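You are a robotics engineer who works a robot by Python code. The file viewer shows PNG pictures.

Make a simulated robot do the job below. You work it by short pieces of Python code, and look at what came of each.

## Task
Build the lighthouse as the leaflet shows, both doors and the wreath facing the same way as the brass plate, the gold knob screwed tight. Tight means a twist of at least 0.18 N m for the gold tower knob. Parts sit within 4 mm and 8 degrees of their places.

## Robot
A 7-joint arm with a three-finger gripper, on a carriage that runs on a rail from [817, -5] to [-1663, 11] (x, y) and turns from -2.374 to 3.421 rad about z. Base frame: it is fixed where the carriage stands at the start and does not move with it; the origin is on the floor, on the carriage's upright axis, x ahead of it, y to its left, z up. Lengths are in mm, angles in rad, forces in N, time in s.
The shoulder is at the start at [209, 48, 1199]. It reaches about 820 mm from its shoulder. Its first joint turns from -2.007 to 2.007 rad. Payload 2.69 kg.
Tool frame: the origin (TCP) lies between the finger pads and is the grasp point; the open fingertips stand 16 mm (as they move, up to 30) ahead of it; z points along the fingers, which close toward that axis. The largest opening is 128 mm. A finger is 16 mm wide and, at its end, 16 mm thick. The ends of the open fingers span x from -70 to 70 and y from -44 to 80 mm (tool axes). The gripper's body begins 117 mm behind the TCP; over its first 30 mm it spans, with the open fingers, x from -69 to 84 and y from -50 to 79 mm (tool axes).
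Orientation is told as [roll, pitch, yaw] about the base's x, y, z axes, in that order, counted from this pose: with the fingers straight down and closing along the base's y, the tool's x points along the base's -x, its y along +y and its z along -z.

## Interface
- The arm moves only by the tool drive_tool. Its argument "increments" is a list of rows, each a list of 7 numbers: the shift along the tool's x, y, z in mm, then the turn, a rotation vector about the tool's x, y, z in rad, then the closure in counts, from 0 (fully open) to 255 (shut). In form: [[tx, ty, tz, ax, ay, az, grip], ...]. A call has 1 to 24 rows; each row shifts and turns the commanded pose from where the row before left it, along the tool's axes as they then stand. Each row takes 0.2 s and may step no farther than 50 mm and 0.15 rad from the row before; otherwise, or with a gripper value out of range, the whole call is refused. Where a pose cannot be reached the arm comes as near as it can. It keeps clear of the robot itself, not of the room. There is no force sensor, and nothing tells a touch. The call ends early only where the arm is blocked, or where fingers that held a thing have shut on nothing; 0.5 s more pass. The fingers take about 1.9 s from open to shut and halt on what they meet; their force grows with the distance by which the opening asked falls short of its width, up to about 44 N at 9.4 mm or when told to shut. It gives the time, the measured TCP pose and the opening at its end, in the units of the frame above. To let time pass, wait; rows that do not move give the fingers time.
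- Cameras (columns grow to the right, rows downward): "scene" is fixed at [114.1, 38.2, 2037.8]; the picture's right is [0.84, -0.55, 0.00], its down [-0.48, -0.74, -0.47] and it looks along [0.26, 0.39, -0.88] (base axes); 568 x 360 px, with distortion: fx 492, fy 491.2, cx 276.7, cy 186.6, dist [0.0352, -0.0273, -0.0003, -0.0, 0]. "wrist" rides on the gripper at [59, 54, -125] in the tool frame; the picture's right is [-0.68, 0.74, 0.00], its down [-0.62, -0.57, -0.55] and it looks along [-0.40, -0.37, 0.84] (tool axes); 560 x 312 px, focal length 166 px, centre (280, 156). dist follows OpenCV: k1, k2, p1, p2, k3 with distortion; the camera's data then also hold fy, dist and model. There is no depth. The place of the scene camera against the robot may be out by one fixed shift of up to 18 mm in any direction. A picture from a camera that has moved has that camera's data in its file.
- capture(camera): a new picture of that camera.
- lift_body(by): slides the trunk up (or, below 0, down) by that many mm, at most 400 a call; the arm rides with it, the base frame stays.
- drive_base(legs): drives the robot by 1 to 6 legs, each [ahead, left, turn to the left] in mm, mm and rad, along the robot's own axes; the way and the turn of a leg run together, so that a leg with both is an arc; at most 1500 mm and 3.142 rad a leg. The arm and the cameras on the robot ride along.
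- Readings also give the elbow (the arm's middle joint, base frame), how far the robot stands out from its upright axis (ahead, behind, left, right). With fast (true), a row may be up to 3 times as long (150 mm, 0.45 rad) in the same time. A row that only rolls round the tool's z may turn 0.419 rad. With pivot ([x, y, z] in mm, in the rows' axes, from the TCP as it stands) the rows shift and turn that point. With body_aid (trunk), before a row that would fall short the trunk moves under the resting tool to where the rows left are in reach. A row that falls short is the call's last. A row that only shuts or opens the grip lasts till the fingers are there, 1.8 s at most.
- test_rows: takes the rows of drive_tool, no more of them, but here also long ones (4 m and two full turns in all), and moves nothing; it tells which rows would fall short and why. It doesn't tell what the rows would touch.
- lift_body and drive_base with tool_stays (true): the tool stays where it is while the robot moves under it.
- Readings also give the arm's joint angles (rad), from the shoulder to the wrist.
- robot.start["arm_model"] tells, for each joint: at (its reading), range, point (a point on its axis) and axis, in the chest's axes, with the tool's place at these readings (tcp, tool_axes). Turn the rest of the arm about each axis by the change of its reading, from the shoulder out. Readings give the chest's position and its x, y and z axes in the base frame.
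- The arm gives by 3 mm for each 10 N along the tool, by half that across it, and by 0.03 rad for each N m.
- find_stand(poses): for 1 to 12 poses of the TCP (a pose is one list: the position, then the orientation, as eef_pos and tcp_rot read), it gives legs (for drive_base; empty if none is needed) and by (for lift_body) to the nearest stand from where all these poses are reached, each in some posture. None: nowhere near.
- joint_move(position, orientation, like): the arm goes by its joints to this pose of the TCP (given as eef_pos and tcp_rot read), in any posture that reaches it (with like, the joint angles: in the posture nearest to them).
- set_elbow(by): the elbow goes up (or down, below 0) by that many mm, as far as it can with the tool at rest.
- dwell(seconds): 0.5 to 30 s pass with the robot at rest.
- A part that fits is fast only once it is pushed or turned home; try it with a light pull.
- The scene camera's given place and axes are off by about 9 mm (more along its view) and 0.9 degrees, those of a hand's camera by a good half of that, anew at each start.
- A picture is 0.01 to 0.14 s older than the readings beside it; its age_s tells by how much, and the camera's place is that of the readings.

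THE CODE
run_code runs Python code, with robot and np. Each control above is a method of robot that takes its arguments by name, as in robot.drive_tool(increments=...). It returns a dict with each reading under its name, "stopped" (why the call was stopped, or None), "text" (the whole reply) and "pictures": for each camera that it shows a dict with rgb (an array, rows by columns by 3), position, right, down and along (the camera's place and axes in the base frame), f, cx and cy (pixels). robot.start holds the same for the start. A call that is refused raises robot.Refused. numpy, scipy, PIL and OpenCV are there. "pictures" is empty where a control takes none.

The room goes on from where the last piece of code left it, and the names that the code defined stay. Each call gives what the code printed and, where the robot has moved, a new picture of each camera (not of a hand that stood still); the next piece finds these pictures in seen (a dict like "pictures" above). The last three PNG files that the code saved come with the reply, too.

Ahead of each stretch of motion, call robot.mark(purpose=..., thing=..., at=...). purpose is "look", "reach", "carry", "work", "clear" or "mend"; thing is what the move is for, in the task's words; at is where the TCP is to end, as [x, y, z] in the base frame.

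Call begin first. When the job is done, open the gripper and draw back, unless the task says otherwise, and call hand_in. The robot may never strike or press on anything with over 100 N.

Request:
begin()

```text
The code runs in /workdir/runs/start0.
clock: 0.0
eef_pos: [622.4, 144.1, 1054.8]
tcp_rot: [-0.001, 0.0, 0.001]
grip_width: 128.0
joint angles: [-0.314, 0.086, 0.667, 1.435, -0.337, 1.222, -0.11]
elbow: [408.4, 94.1, 1422.5]
trunk travel left (down, up): [-836.0, 154.0]
robot x, y, heading: [-0.1, -1.1, 0.003]
stands out: [1028.0, 1874.0, 269.0, 218.0]
chest position: [-0.6, -0.1, 1218.4]
chest axes: [[1.0, 0.0, 0.0], [0.0, 1.0, 0.0], [0.0, 0.0, 1.0]]
at 0 s; pictures: scene, wrist
```

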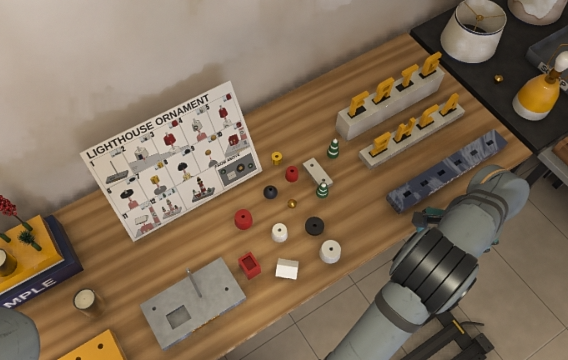

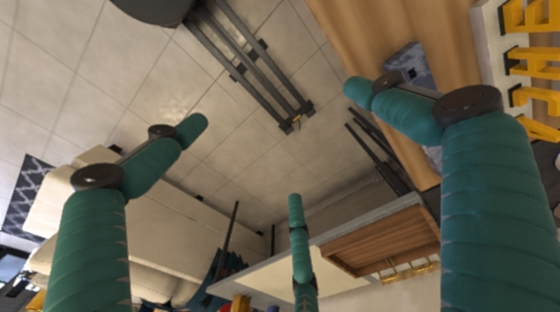

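```python
from PIL import Image
import cv2
s=robot.start
for k,v in s.items():
    if k!='pictures': print(k,v)
for k,p in s['pictures'].items():
    print(k,{a:(b if a!='rgb' else b.shape) for a,b in p.items()})
im=s['pictures']['scene']['rgb']
Image.fromarray(im).resize((568*3,360*3),Image.LANCZOS).save('sc.png')
Image.fromarray(im[70:250,70:270]).resize((200*7,180*7),Image.LANCZOS).save('leaf.png')
```

```text
stopped None
text clock: 0.0
eef_pos: [622.4, 144.1, 1054.8]
tcp_rot: [-0.001, 0.0, 0.001]
grip_width: 128.0
joint angles: [-0.314, 0.086, 0.667, 1.435, -0.337, 1.222, -0.11]
elbow: [408.4, 94.1, 1422.5]
trunk travel left (down, up): [-836.0, 154.0]
robot x, y, heading: [-0.1, -1.1, 0.003]
stands out: [1028.0, 1874.0, 269.0, 218.0]
chest position: [-0.6, -0.1, 1218.4]
chest axes: [[1.0, 0.0, 0.0], [0.0, 1.0, 0.0], [0.0, 0.0, 1.0]]
clock 0.0
eef_pos [622.4, 144.1, 1054.8]
tcp_rot [-0.001, 0.0, 0.001]
grip_width 128.0
joint angles [-0.314, 0.086, 0.667, 1.435, -0.337, 1.222, -0.11]
elbow [408.4, 94.1, 1422.5]
trunk travel left (down, up) [-836.0, 154.0]
robot x, y, heading [-0.1, -1.1, 0.003]
stands out [1028.0, 1874.0, 269.0, 218.0]
chest position [-0.6, -0.1, 1218.4]
chest axes [[1.0, 0.0, 0.0], [0.0, 1.0, 0.0], [0.0, 0.0, 1.0]]
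arm_model {'at': [-0.31364, 0.08587, 0.66741, 1.43466, -0.33685, 1.22156, -0.10908], 'range': [[-1.95477, 1.95477], [-2.35619, 2.35619], [-0.31416, 2.70526], [0.03491, 2.56563], [-2.86234, 2.86234], [-2.86234, 2.86234], [-3.00197, 3.00197]], 'point': [[60.0, 0.0, -100.0], [209.4, 48.4, -20.0], [209.4, 48.4, 0.0], [409.4, 94.8, 203.8], [489.4, 113.3, 196.3], [622.5, 144.2, 116.0], [622.5, 144.2, 46.0]], 'axis': [[0.0, 0.0, -1.0], [0.0, 0.0, -1.0], [-0.2258, 0.9742, 0.0], [-0.2258, 0.9742, 0.0], [0.8399, 0.1946, -0.5067], [0.0943, 0.8608, -0.5001], [0.0001, 0.0001, -1.0]], 'slides': [False, False, False, False, False, False, False], 'tcp': [622.5, 144.2, -164.0], 'tool_axes': [[-1.0, 0.0, -0.0001], [0.0, 1.0, 0.0001], [0.0001, 0.0001, -1.0]]}
scene {'position': array([ 114.1,   38.2, 2037.8]), 'right': array([ 0.8364, -0.5481,  0.    ]), 'down': array([-0.4839, -0.7383, -0.4699]), 'along': array([ 0.2575,  0.393 , -0.8827]), 'f': 492.0, 'cx': 276.7, 'cy': 186.6, 'fy': 491.2, 'dist': array([ 0.0352, -0.0273, -0.0003, -0.    ,  0.    ]), 'model': 'radial', 'age_s': 0.138, 'rgb': (360, 568, 3)}
wrist {'position': array([ 562.9,  198.4, 1179.7]), 'right': array([0.6771, 0.7358, 0.0012]), 'down': array([ 0.6153, -0.5672,  0.5474]), 'along': array([ 0.4035, -0.3699, -0.8369]), 'f': 166.5, 'cx': 280.0, 'cy': 156.0, 'age_s': 0.139, 'rgb': (312, 560, 3)}
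at 0 s; pictures: sc.png, leaf.png
```

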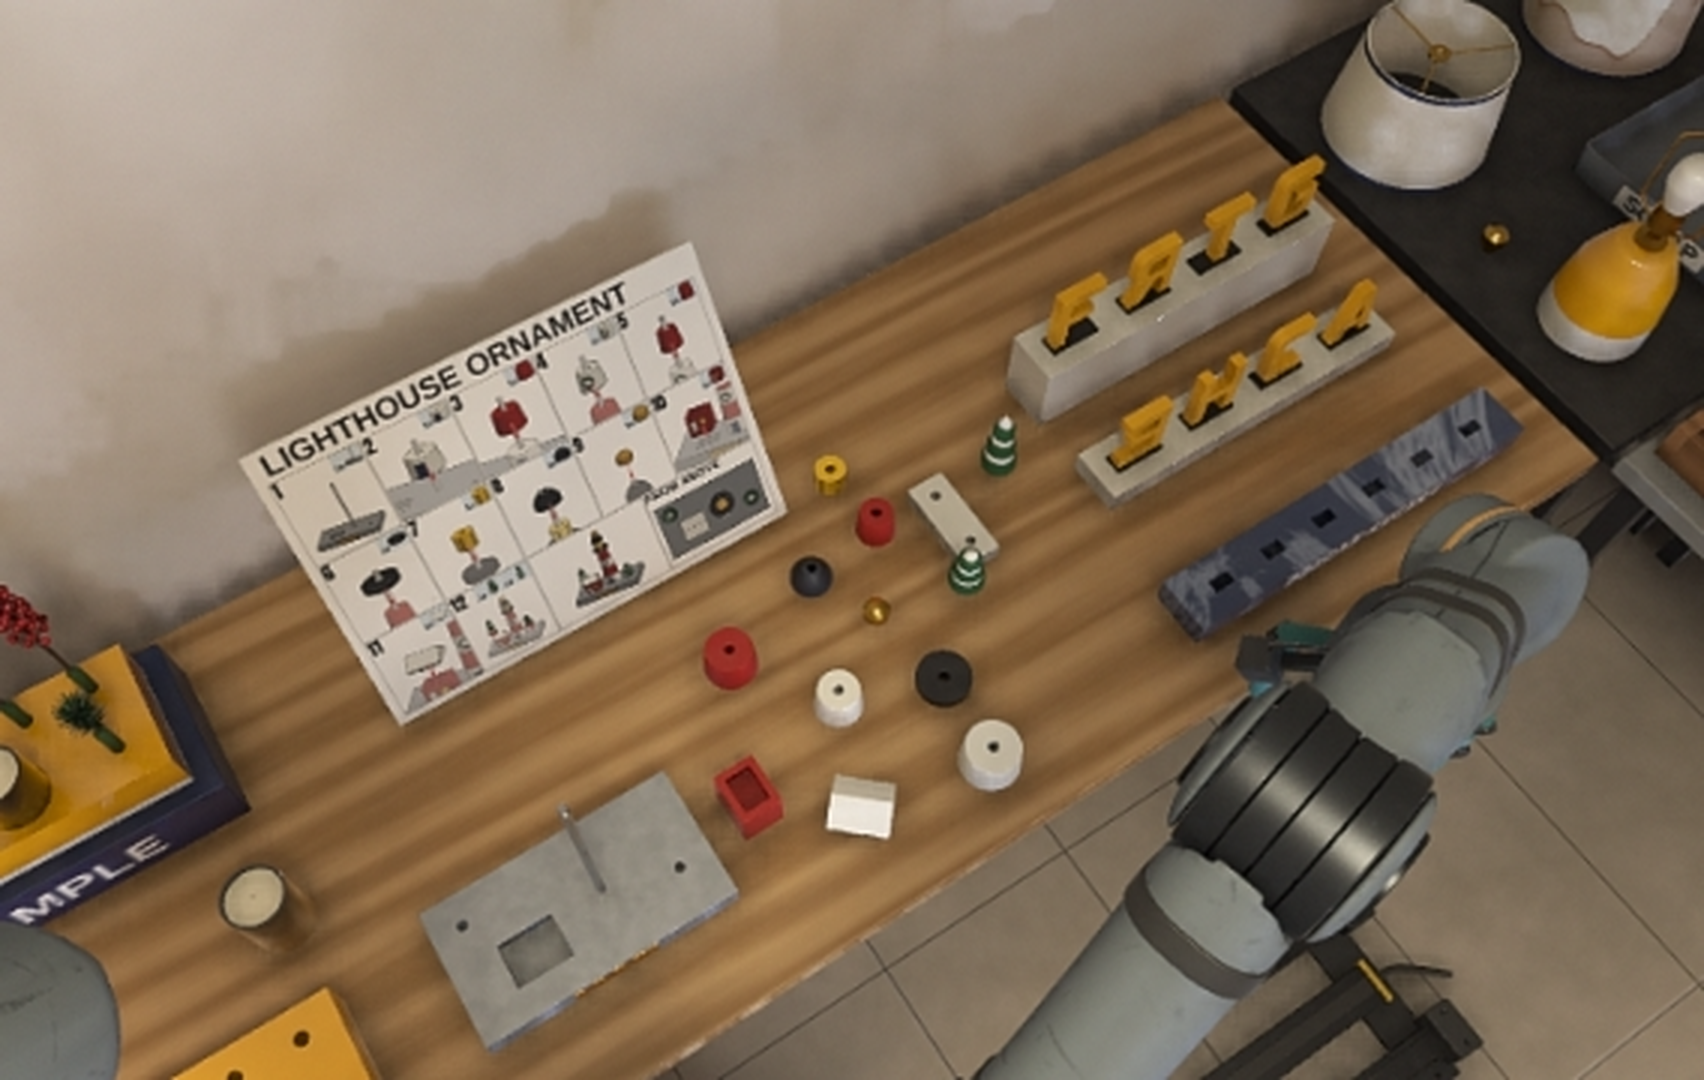

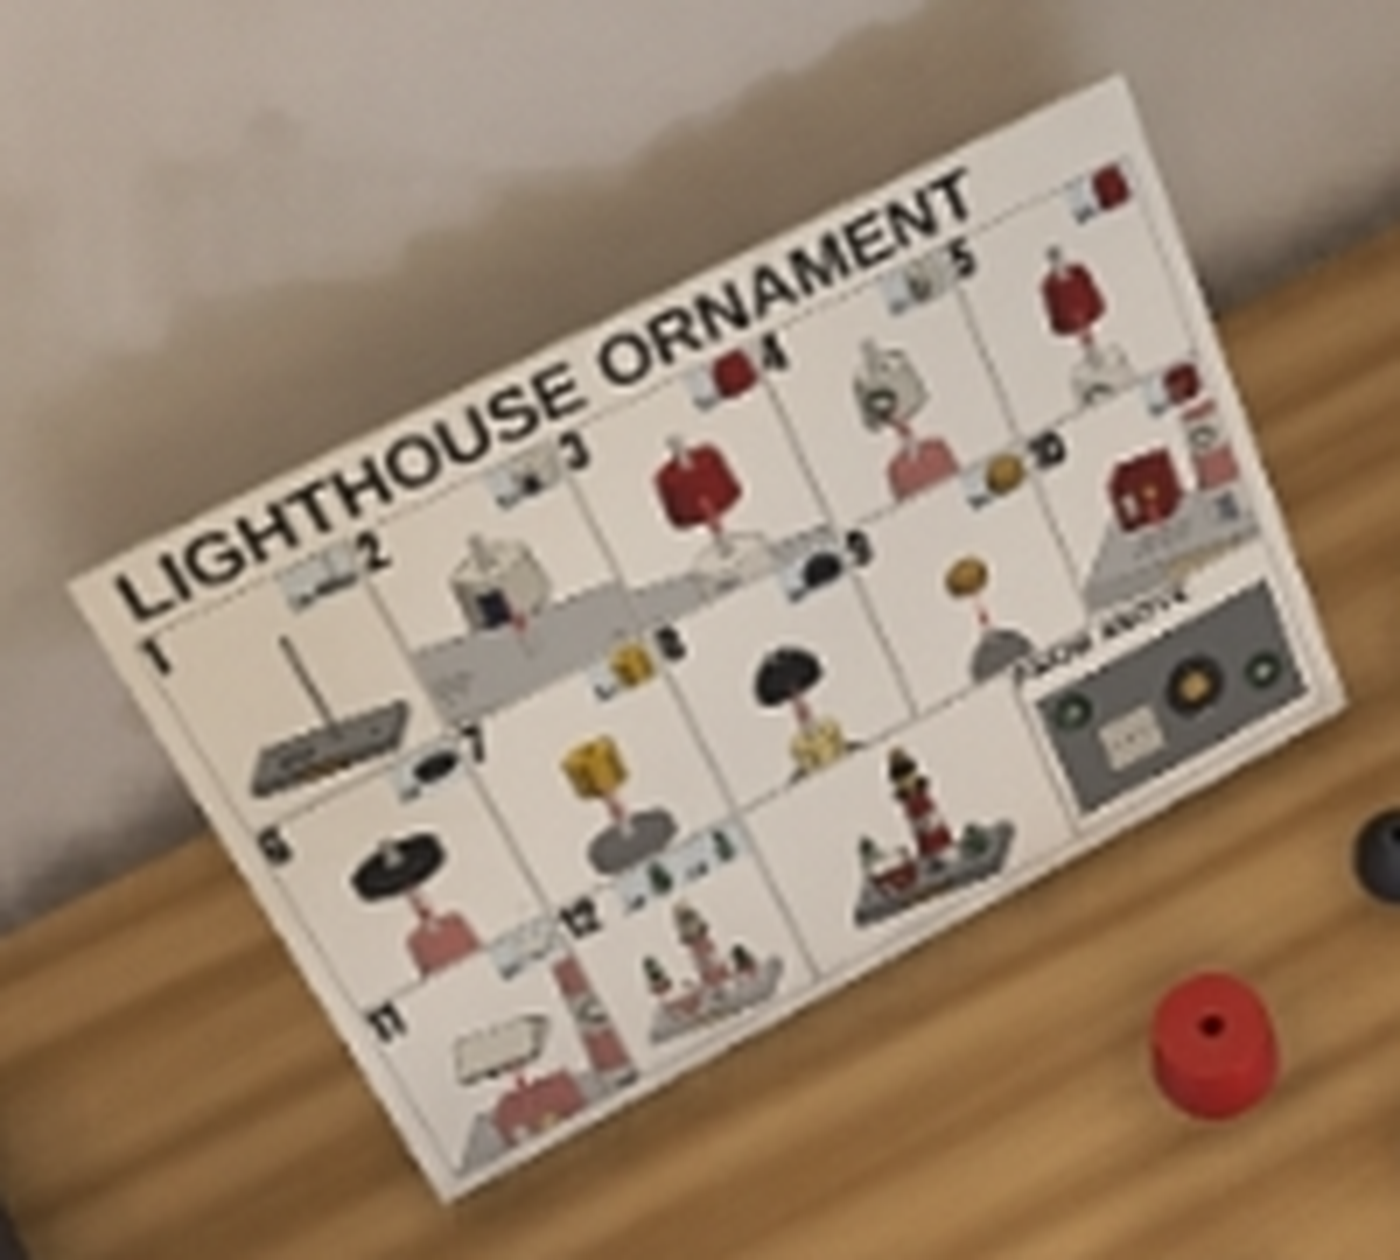

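```python
ims=[robot.capture(camera='scene')['pictures']['scene']['rgb'].astype(float) for i in range(8)]
print([np.abs(ims[0]-i).mean() for i in ims])
avg=np.mean(ims,0)
def crop(im,x0,y0,x1,y1,k,name):
    a=np.clip(im[y0:y1,x0:x1],0,255).astype(np.uint8)
    Image.fromarray(a).resize(((x1-x0)*k,(y1-y0)*k),Image.BICUBIC).save(name)
crop(avg,225,130,355,290,9,'a.png')
crop(avg,130,245,270,355,10,'b.png')
# rectify leaflet
src=np.float32([[70+67/7,70+583/7],[70+1122/7,70+72/7],[70+1347/7,70+706/7],[70+447/7,70+1205/7]])-0.5
H=cv2.getPerspectiveTransform(src,np.float32([[0,0],[1500,0],[1500,1050],[0,1050]]))
Image.fromarray(np.clip(cv2.warpPerspective(avg,H,(1500,1050),flags=cv2.INTER_LANCZOS4),0,255).astype(np.uint8)).save('c.png')
```

```text
[np.float64(0.0), np.float64(0.7998451356285863), np.float64(0.7999755477308295), np.float64(0.8007058555033907), np.float64(0.8006895539906104), np.float64(0.7966451486697965), np.float64(0.8004336202399582), np.float64(0.799155581637976)]
at 0 s; pictures: a.png, b.png, c.png
```

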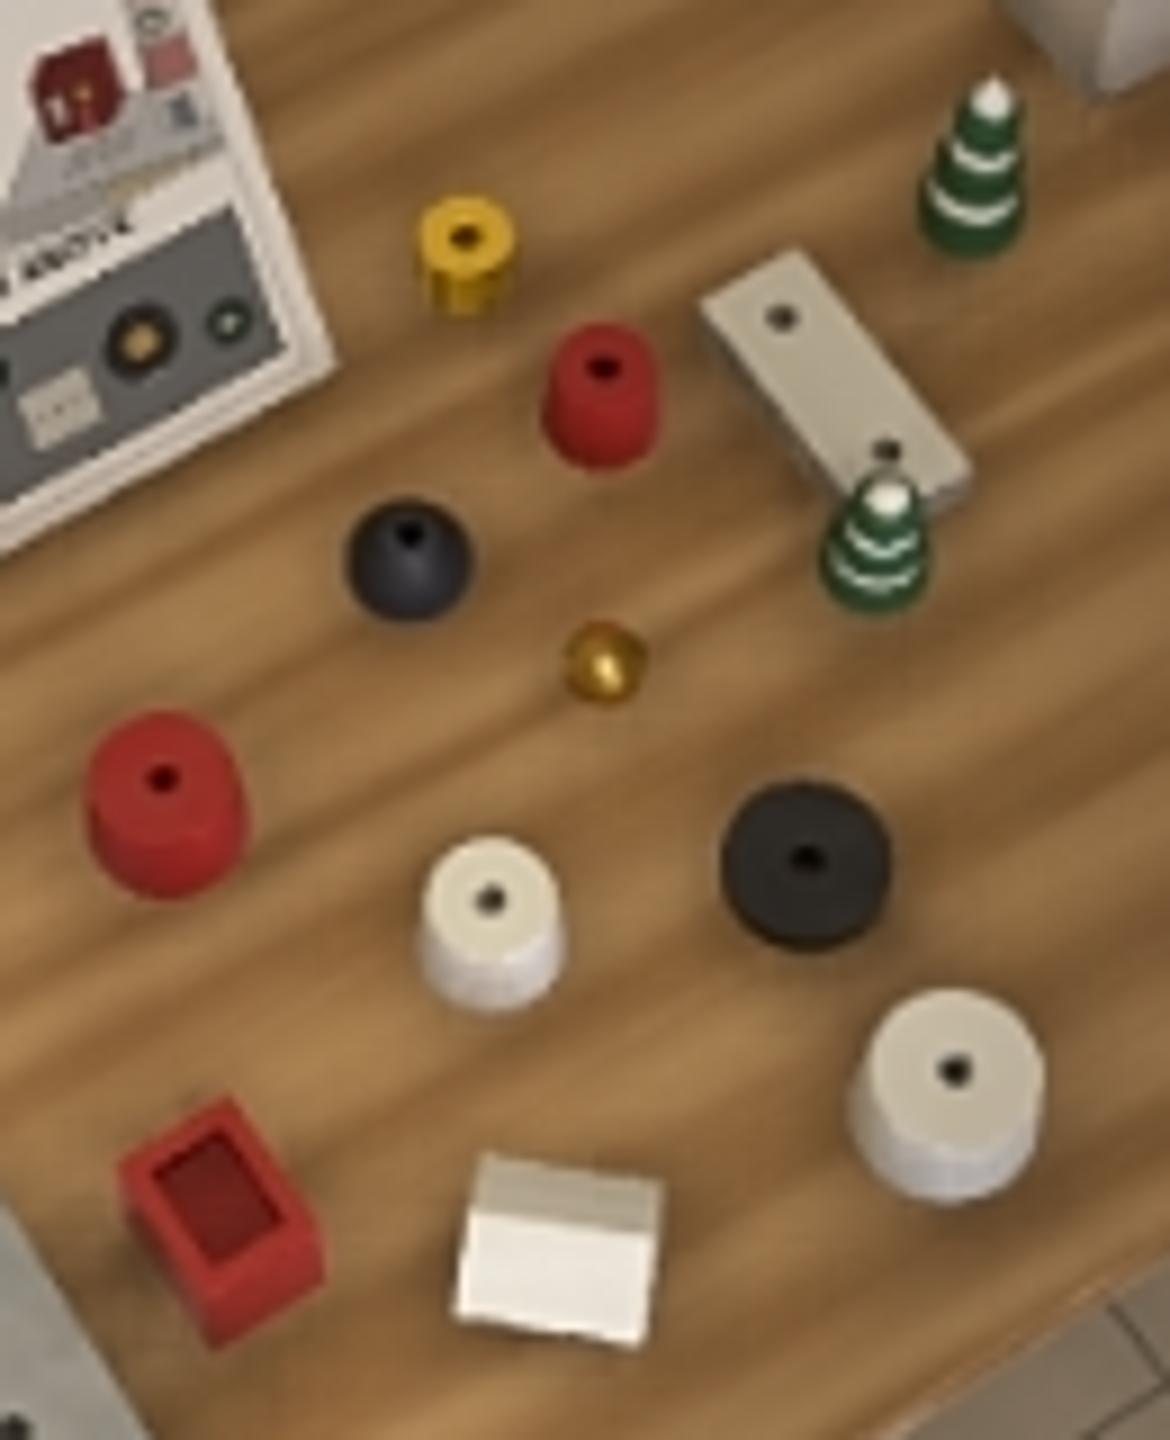

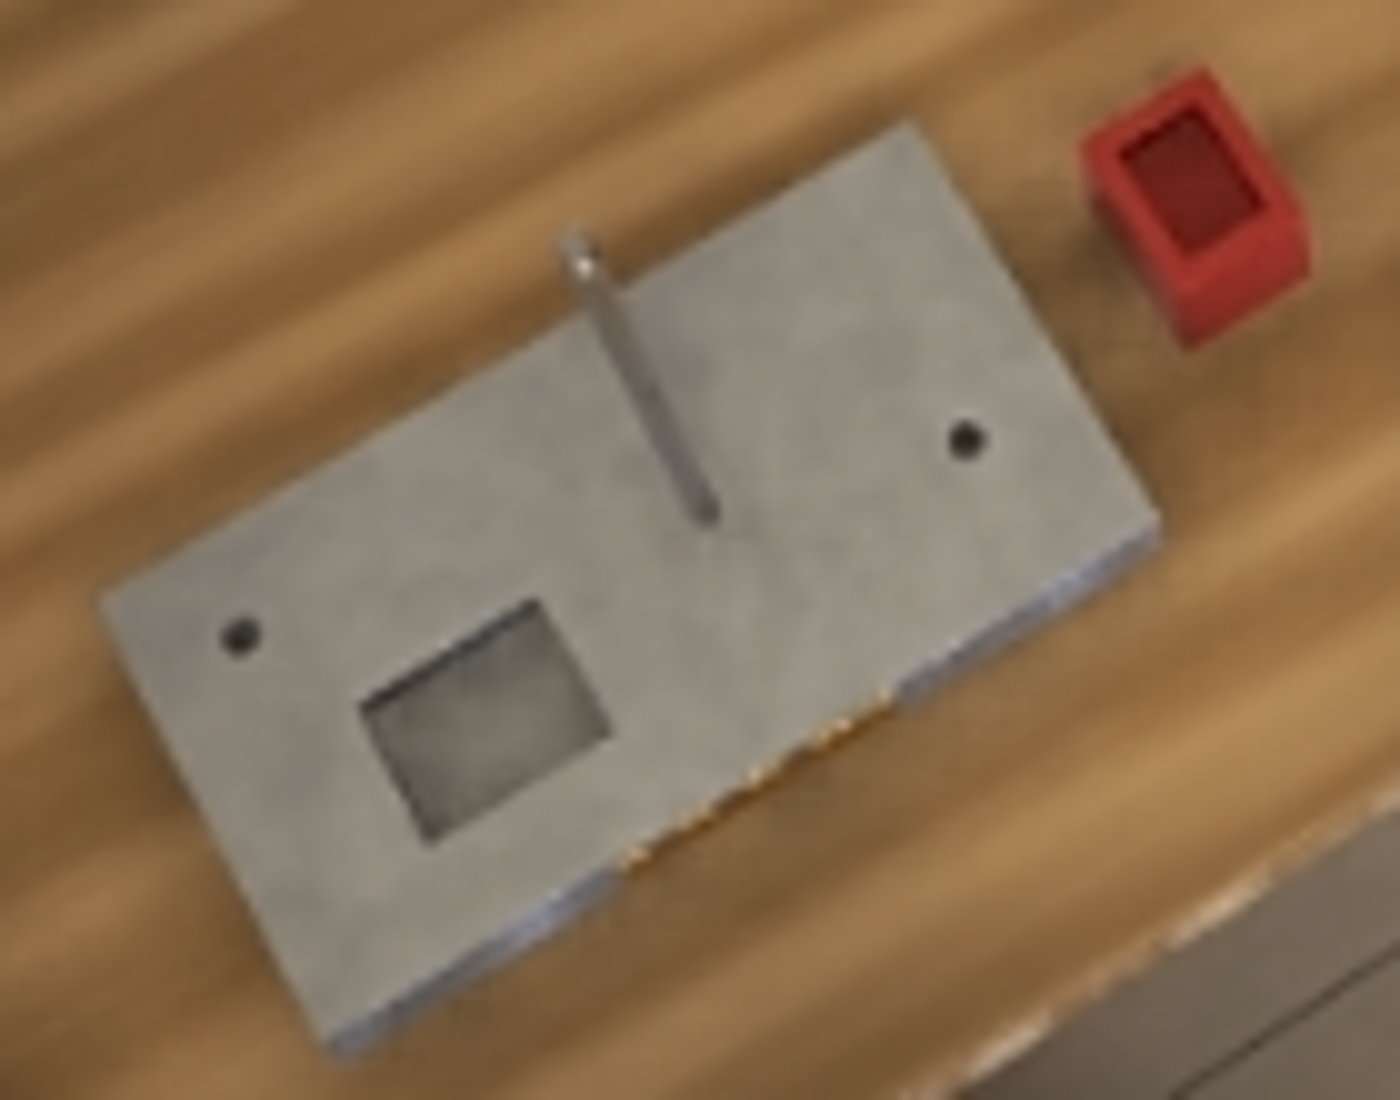

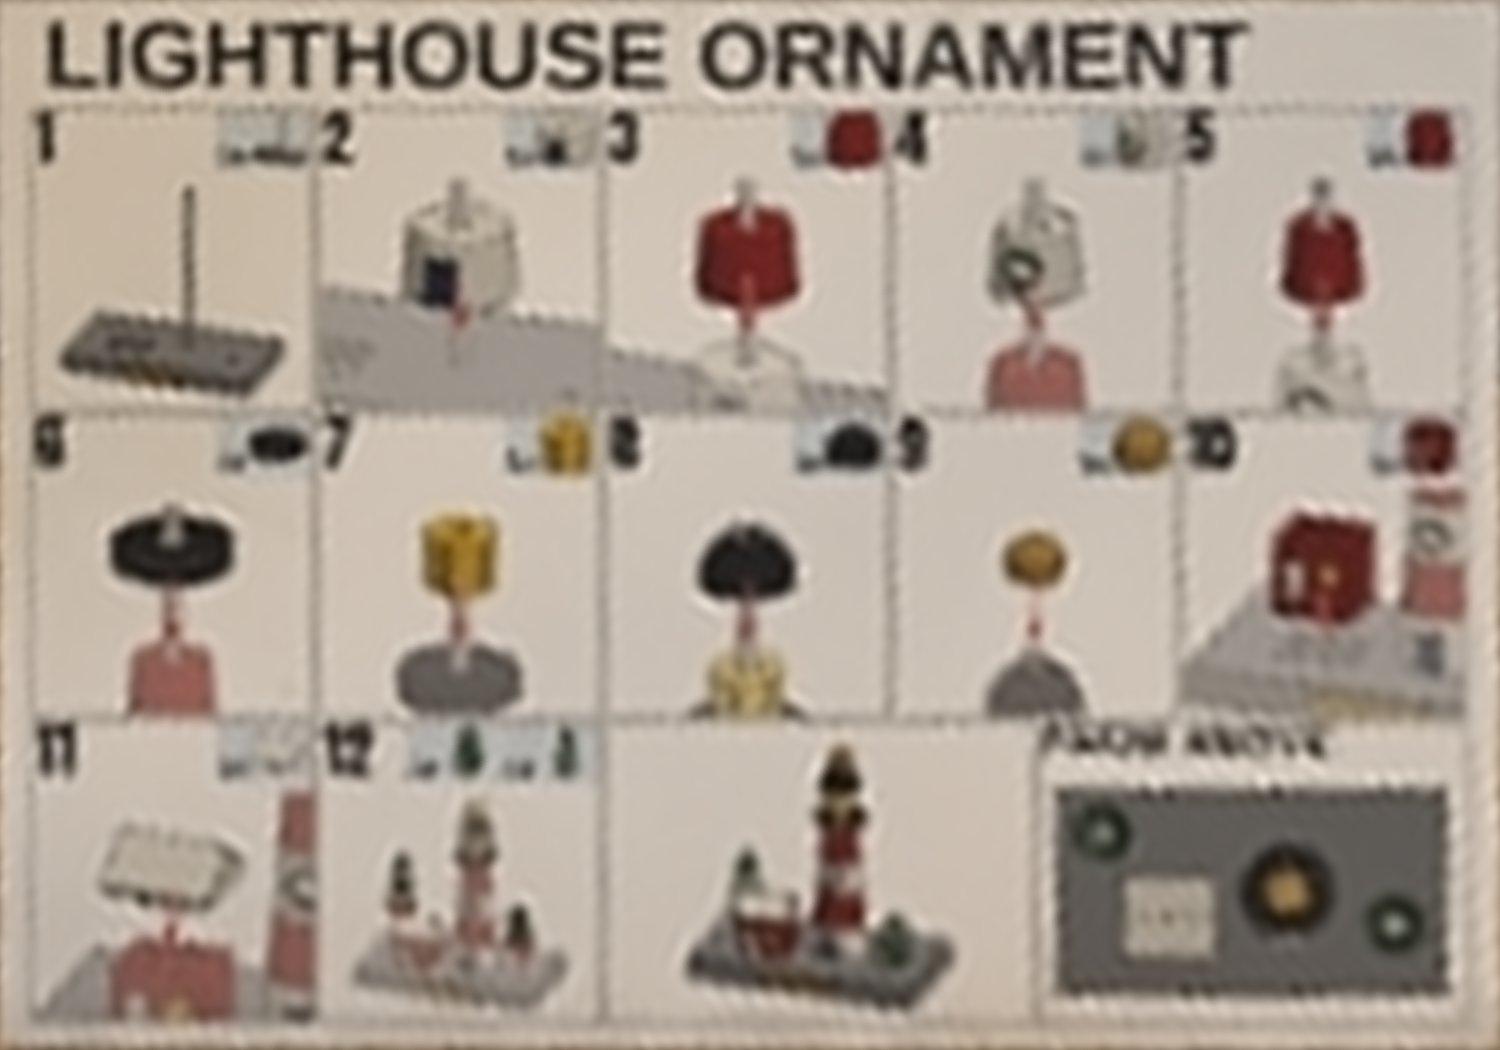

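```python
from scipy.spatial.transform import Rotation as Rot
SC=dict(s['pictures']['scene']); SC['rgb']=avg
W0=s['pictures']['wrist']
def camR(c):
    R=np.array([c['right'],c['down'],c['along']],float).T
    u,_,v=np.linalg.svd(R); return u@v
def Kof(c): return np.array([[c['f'],0,c['cx']],[0,c.get('fy',c['f']),c['cy']],[0,0,1.]])
def ray(c,uv):
    p=cv2.undistortPoints(np.array([[uv]],float),Kof(c),np.array(c.get('dist',np.zeros(5)),float))[0,0]
    d=camR(c)@np.array([p[0],p[1],1]); return d/np.linalg.norm(d)
def proj(c,P):
    P=np.atleast_2d(np.array(P,float)); q=(P-c['position'])@camR(c)
    uv,_=cv2.projectPoints(q,np.zeros(3),np.zeros(3),Kof(c),np.array(c.get('dist',np.zeros(5)),float))
    return uv[:,0].squeeze()
def onz(c,uv,z):
    d=ray(c,uv); return c['position']+d*(z-c['position'][2])/d[2]
def tri(obs):
    A=np.zeros((3,3));b=np.zeros(3)
    for c,uv in obs:
        d=ray(c,uv);M=np.eye(3)-np.outer(d,d);A+=M;b+=M@c['position']
    P=np.linalg.solve(A,b); return P,[np.round(proj(c,P)-uv,2) for c,uv in obs]
wavg=np.mean([robot.capture(camera='wrist')['pictures']['wrist']['rgb'].astype(float) for i in range(6)],0)
crop(wavg,300,0,560,210,6,'a.png')
crop(avg,330,30,560,230,7,'b.png')
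np.set_printoptions(precision=3,suppress=True,linewidth=150)
```

```text
at 0 s; pictures: a.png, b.png
```

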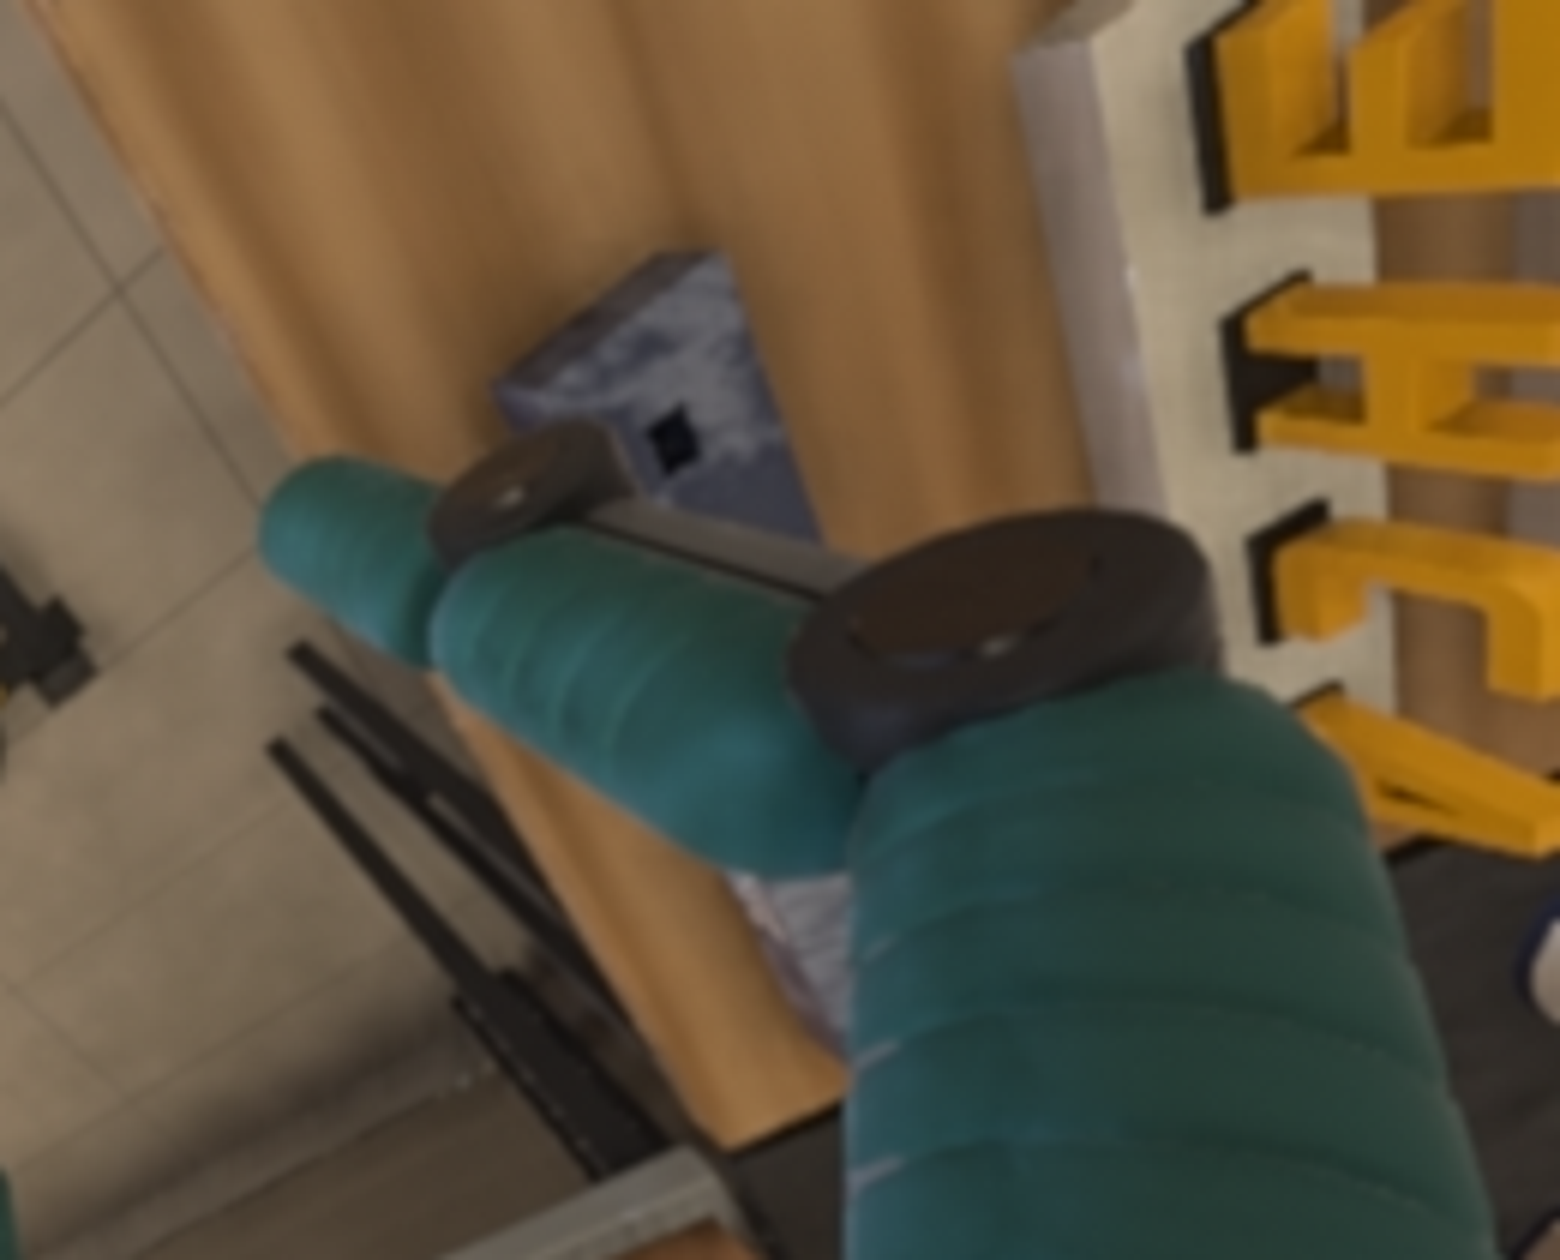

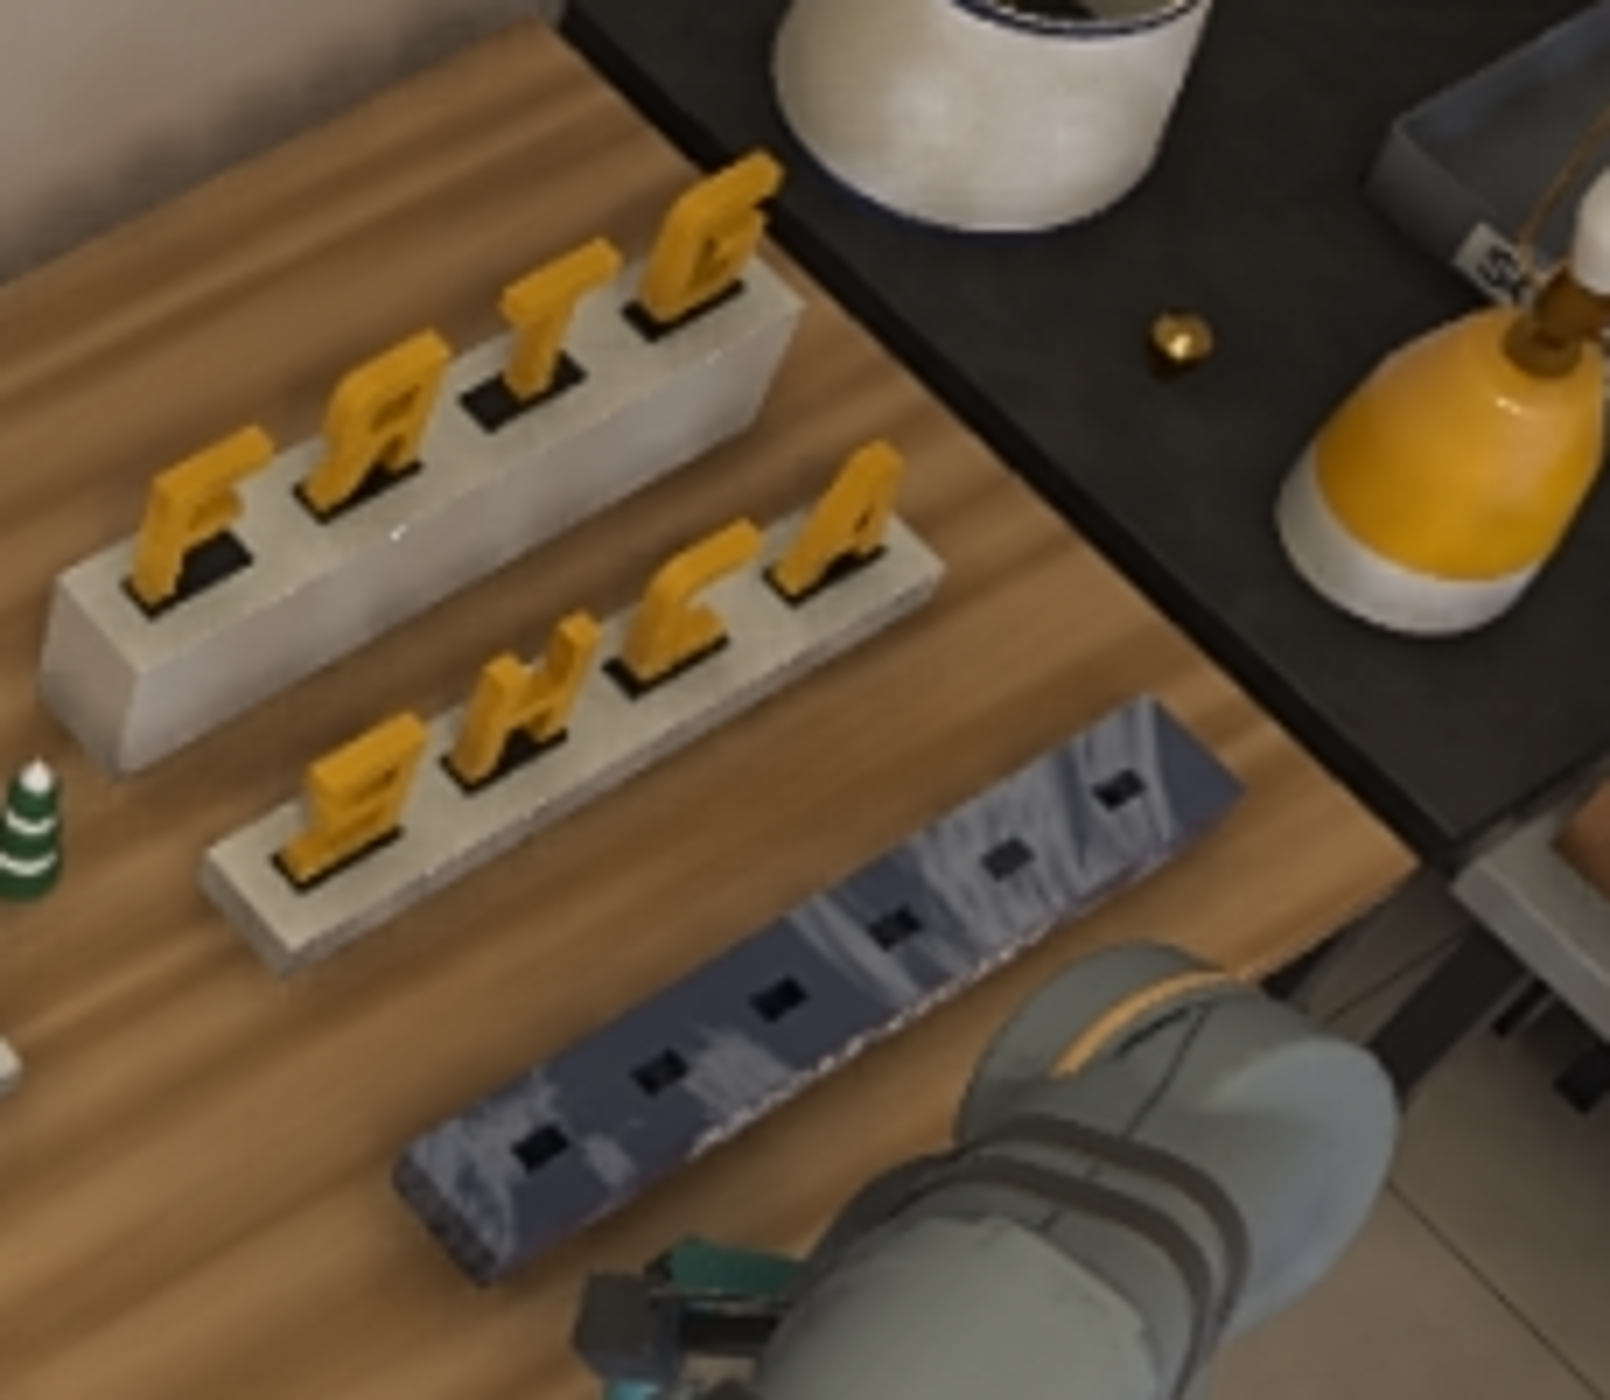

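```python
def px(x0,y0,k): return lambda x,y: np.array([x0+x/k-0.5,y0+y/k-0.5])
a=px(300,0,6);b=px(330,30,7)
pairs0={'hole':(a(673,440),b(540,1150)),'tcorner':(a(728,1150),b(1420,862)),'barTL':(a(722,255),b(410,1150)),'standtop':(a(1088,40),b(291,950)),'standbot':(a(1015,58),b(283,977))}
for k,(p,q) in pairs0.items(): print(k,tri([(W0,p),(SC,q)]))
```

```text
hole (array([776.246, 369.706, 796.145]), [array([-0.85, -2.02]), array([ 1.44, -0.75])])
tcorner (array([1186.533,  275.217,  774.086]), [array([ 0.71, -0.21]), array([0.45, 0.55])])
barTL (array([736.017, 402.204, 788.715]), [array([-1.78, -1.48]), array([ 1.06, -1.16])])
standtop (array([758.357, 505.565, 780.921]), [array([-1.52, -1.78]), array([ 1.09, -0.94])])
standbot (array([759.653, 506.078, 756.635]), [array([-1.6 , -1.64]), array([ 1.08, -1.01])])
at 0 s; pictures: none, as the robot has not moved
```

```python
ZT=765
a=px(225,130,9);b=px(130,245,10)
S={'W1':(a(955,1071),45),'R1':(a(163,779),42),'W2':(a(490,899),42),'R2':(a(603,367),42),'disc':(a(808,858),10),'lant':(a(465,237),30),'dome':(a(409,532),25),'knob':(a(605,663),12),
'treeA_tip':(a(993,78),70),'treeA_base':(a(972,208),15),'treeB_tip':(a(888,480),55),'treeB_base':(a(876,565),15),'blk1':(a(782,317),15),'blk2':(a(887,450),15),
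'h1':(a(228,1096),40),'h2':(a(322,1225),40),'h3':(a(208,1292),40),'h4':(a(119,1163),40),
'r1':(a(484,1153),10),'r2':(a(665,1181),10),'r3':(a(642,1346),10),'r4':(a(453,1315),10),'ridge1':(a(470,1212),25),'ridge2':(a(660,1240),25),
'b1':(b(100,598),20),'b2':(b(908,120),20),'b3':(b(1162,515),20),'b4':(b(328,1040),20),'hL':(b(240,637),20),'hR':(b(965,439),20),'rod0':(b(707,515),20),
'p1':(b(357,708),20),'p2':(b(537,597),20),'p3':(b(613,734),20),'p4':(b(430,848),20)}
for k,(p,h) in S.items(): print(k,p,onz(SC,p,ZT+h))
for h in (200,220,240,260,280,300): print(h,onz(SC,b(576,243),ZT+h))
for nm,p in (('leafBL',src[3]),('leafBR',src[2]),('candle',(88,307)),('edge',(250,335))): print(nm,onz(SC,p,ZT))
for h in (200,250,300,350): print(h,onz(SC,src[0],ZT+h),onz(SC,src[1],ZT+h))
# ortho map
xs=np.arange(-250,800,0.7);ys=np.arange(900,200,-0.7)
X,Y=np.meshgrid(xs,ys);uv=proj(SC,np.c_[X.ravel(),Y.ravel(),np.full(X.size,ZT)]).reshape(*X.shape,2).astype(np.float32)
o=np.clip(cv2.remap(avg,uv[...,0],uv[...,1],cv2.INTER_CUBIC),0,255).astype(np.uint8)
for x in range(-200,800,100): cv2.line(o,(int((x+250)/.7),0),(int((x+250)/.7),1000),(0,255,255),1);cv2.putText(o,str(x),(int((x+250)/.7),990),0,0.6,(255,255,255),2)
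for y in range(300,900,100): cv2.line(o,(0,int((900-y)/.7)),(1500,int((900-y)/.7)),(0,255,255),1);cv2.putText(o,str(y),(0,int((900-y)/.7)),0,0.6,(255,255,255),2)
Image.fromarray(o).save('a.png')
```

```text
W1 [330.611 248.5  ] [489.742 351.108 810.   ]
R1 [242.611 216.056] [344.592 560.734 807.   ]
W2 [278.944 229.389] [406.194 472.892 807.   ]
R2 [291.5   170.278] [538.168 607.471 807.   ]
disc [314.278 224.833] [503.86  441.671 775.   ]
lant [276.167 155.833] [531.991 678.816 795.   ]
dome [269.944 188.611] [458.351 598.9   790.   ]
knob [291.722 203.167] [488.374 531.226 777.   ]
treeA_tip [334.833 138.167] [694.95  614.887 835.   ]
treeA_base [332.5   152.611] [684.804 603.222 780.   ]
treeB_tip [323.167 182.833] [585.361 518.769 820.   ]
treeB_base [321.833 192.278] [579.514 511.51  780.   ]
blk1 [311.389 164.722] [607.447 603.392 780.   ]
blk2 [323.056 179.5  ] [607.053 543.73  780.   ]
h1 [249.833 251.278] [307.537 463.381 805.   ]
h2 [260.278 265.611] [309.476 414.673 805.   ]
h3 [247.611 273.056] [271.247 415.663 805.   ]
h4 [237.722 258.722] [269.988 463.209 805.   ]
r1 [278.278 257.611] [366.896 416.248 775.   ]
r2 [298.389 260.722] [407.305 379.253 775.   ]
r3 [295.833 279.056] [372.938 341.079 775.   ]
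r4 [274.833 275.611] [331.695 379.324 775.   ]
ridge1 [276.722 264.167] [350.41 398.75 790.  ]
ridge2 [297.833 267.278] [392.325 361.032 790.   ]
b1 [139.5 304.3] [  0.454 502.898 785.   ]
b2 [220.3 256.5] [236.756 501.075 785.   ]
b3 [245.7 296. ] [237.607 372.364 785.   ]
b4 [162.3 348.5] [ -0.409 373.65  785.   ]
hL [153.5 308.2] [ 25.689 474.327 785.   ]
hR [226.  288.4] [205.336 417.432 785.   ]
rod0 [200.2 296. ] [139.801 436.669 785.   ]
p1 [165.2 315.3] [ 42.248 441.947 785.   ]
p2 [183.2 304.2] [ 93.344 441.918 785.   ]
p3 [190.8 317.9] [ 92.978 400.708 785.   ]
p4 [172.5 329.3] [ 41.587 400.948 785.   ]
200 [141.648 450.393 965.   ]
220 [141.134 442.709 985.   ]
240 [ 140.621  435.024 1005.   ]
260 [ 140.107  427.34  1025.   ]
280 [ 139.593  419.656 1045.   ]
300 [ 139.08   411.971 1065.   ]
leafBL [ 60.383 677.468 765.   ]
leafBR [478.71  675.021 765.   ]
candle [-114.749  576.879  765.   ]
edge [196.725 287.024 765.   ]
200 [ 59.084 873.938 965.   ] [502.862 870.029 965.   ]
250 [  61.648  834.987 1015.   ] [ 484.743  831.26  1015.   ]
300 [  64.212  796.035 1065.   ] [ 466.624  792.491 1065.   ]
350 [  66.776  757.084 1115.   ] [ 448.505  753.722 1115.   ]
at 0 s; pictures: a.png
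```

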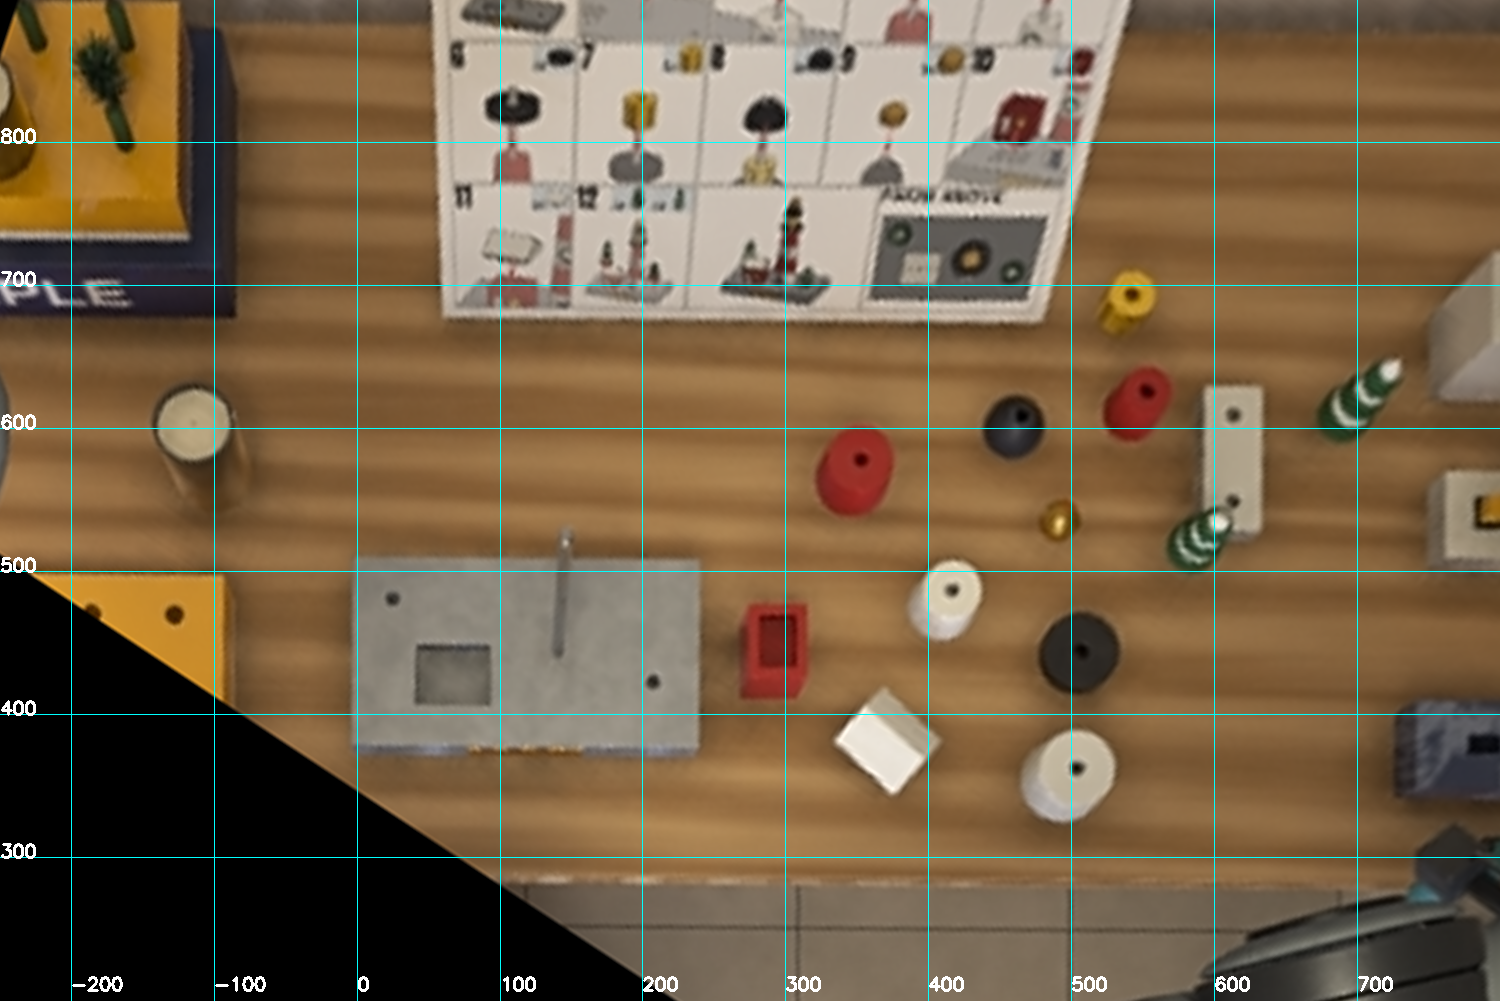

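```python
AM=s['arm_model']
def FK(q):
    R=np.eye(3);t=np.zeros(3);pts=[]
    for i in range(7):
        p=np.array(AM['point'][i]);ax=np.array(AM['axis'][i]);ax=ax/np.linalg.norm(ax)
        pts.append(R@p+t)
        Ri=Rot.from_rotvec(ax*(q[i]-AM['at'][i])).as_matrix()
        t=t+R@(p-Ri@p);R=R@Ri
    return R@np.array(AM['tcp'])+t,R@np.array(AM['tool_axes']).T,pts
R0=np.diag([-1.,1,-1])
def Rtool(rpy): return Rot.from_euler('xyz',rpy).as_matrix()@R0
def rpy_of(R): return Rot.from_matrix(R@R0.T).as_euler('xyz')
poses=[[490,351,790,0,0,-1.0],[532,685,780,0,0,1.0],[690,605,790,0,0,1.],[140,437,1090,0,0,2.3],[25,474,810,0,0,2.3],[68,421,800,0,0,2.3],[370,380,775,0,0,1],[532,685,900,0,0,1.0],[690,605,900,0,0,1.]]
r=robot.find_stand(poses=poses);print(r['text'])
for q4 in (0.035,0.3,0.6,1,1.43,2,2.56):
    q=np.array(AM['at']);q[3]=q4;p,R,pts=FK(q);print(q4,np.linalg.norm(pts[5]-pts[2]))
for z in (1400,1600,1800): print(onz(SC,(10,340),z))
print(proj(SC,[0,0,1500]),proj(SC,[0,0,1200]))
Image.fromarray(wavg.astype(np.uint8)).resize((1680,936),Image.BICUBIC).save('a.png')
```

```text
legs: [[367.6, -2.4, 0.0], [0.0, 0.0, 1.047]]
by: 0.0
0.035 521.3802004937843
0.3 524.9475513051316
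0.6 517.9996347128081
1 490.9063908737216
1.43 440.3046287005996
2 343.21866286905345
2.56 222.56407849327513
[ -97.71   322.855 1400.   ]
[ -31.291  233.593 1600.   ]
[  35.128  144.332 1800.   ]
[190.624 574.328] [223.456 527.076]
at 0 s; pictures: scene, wrist, a.png
```

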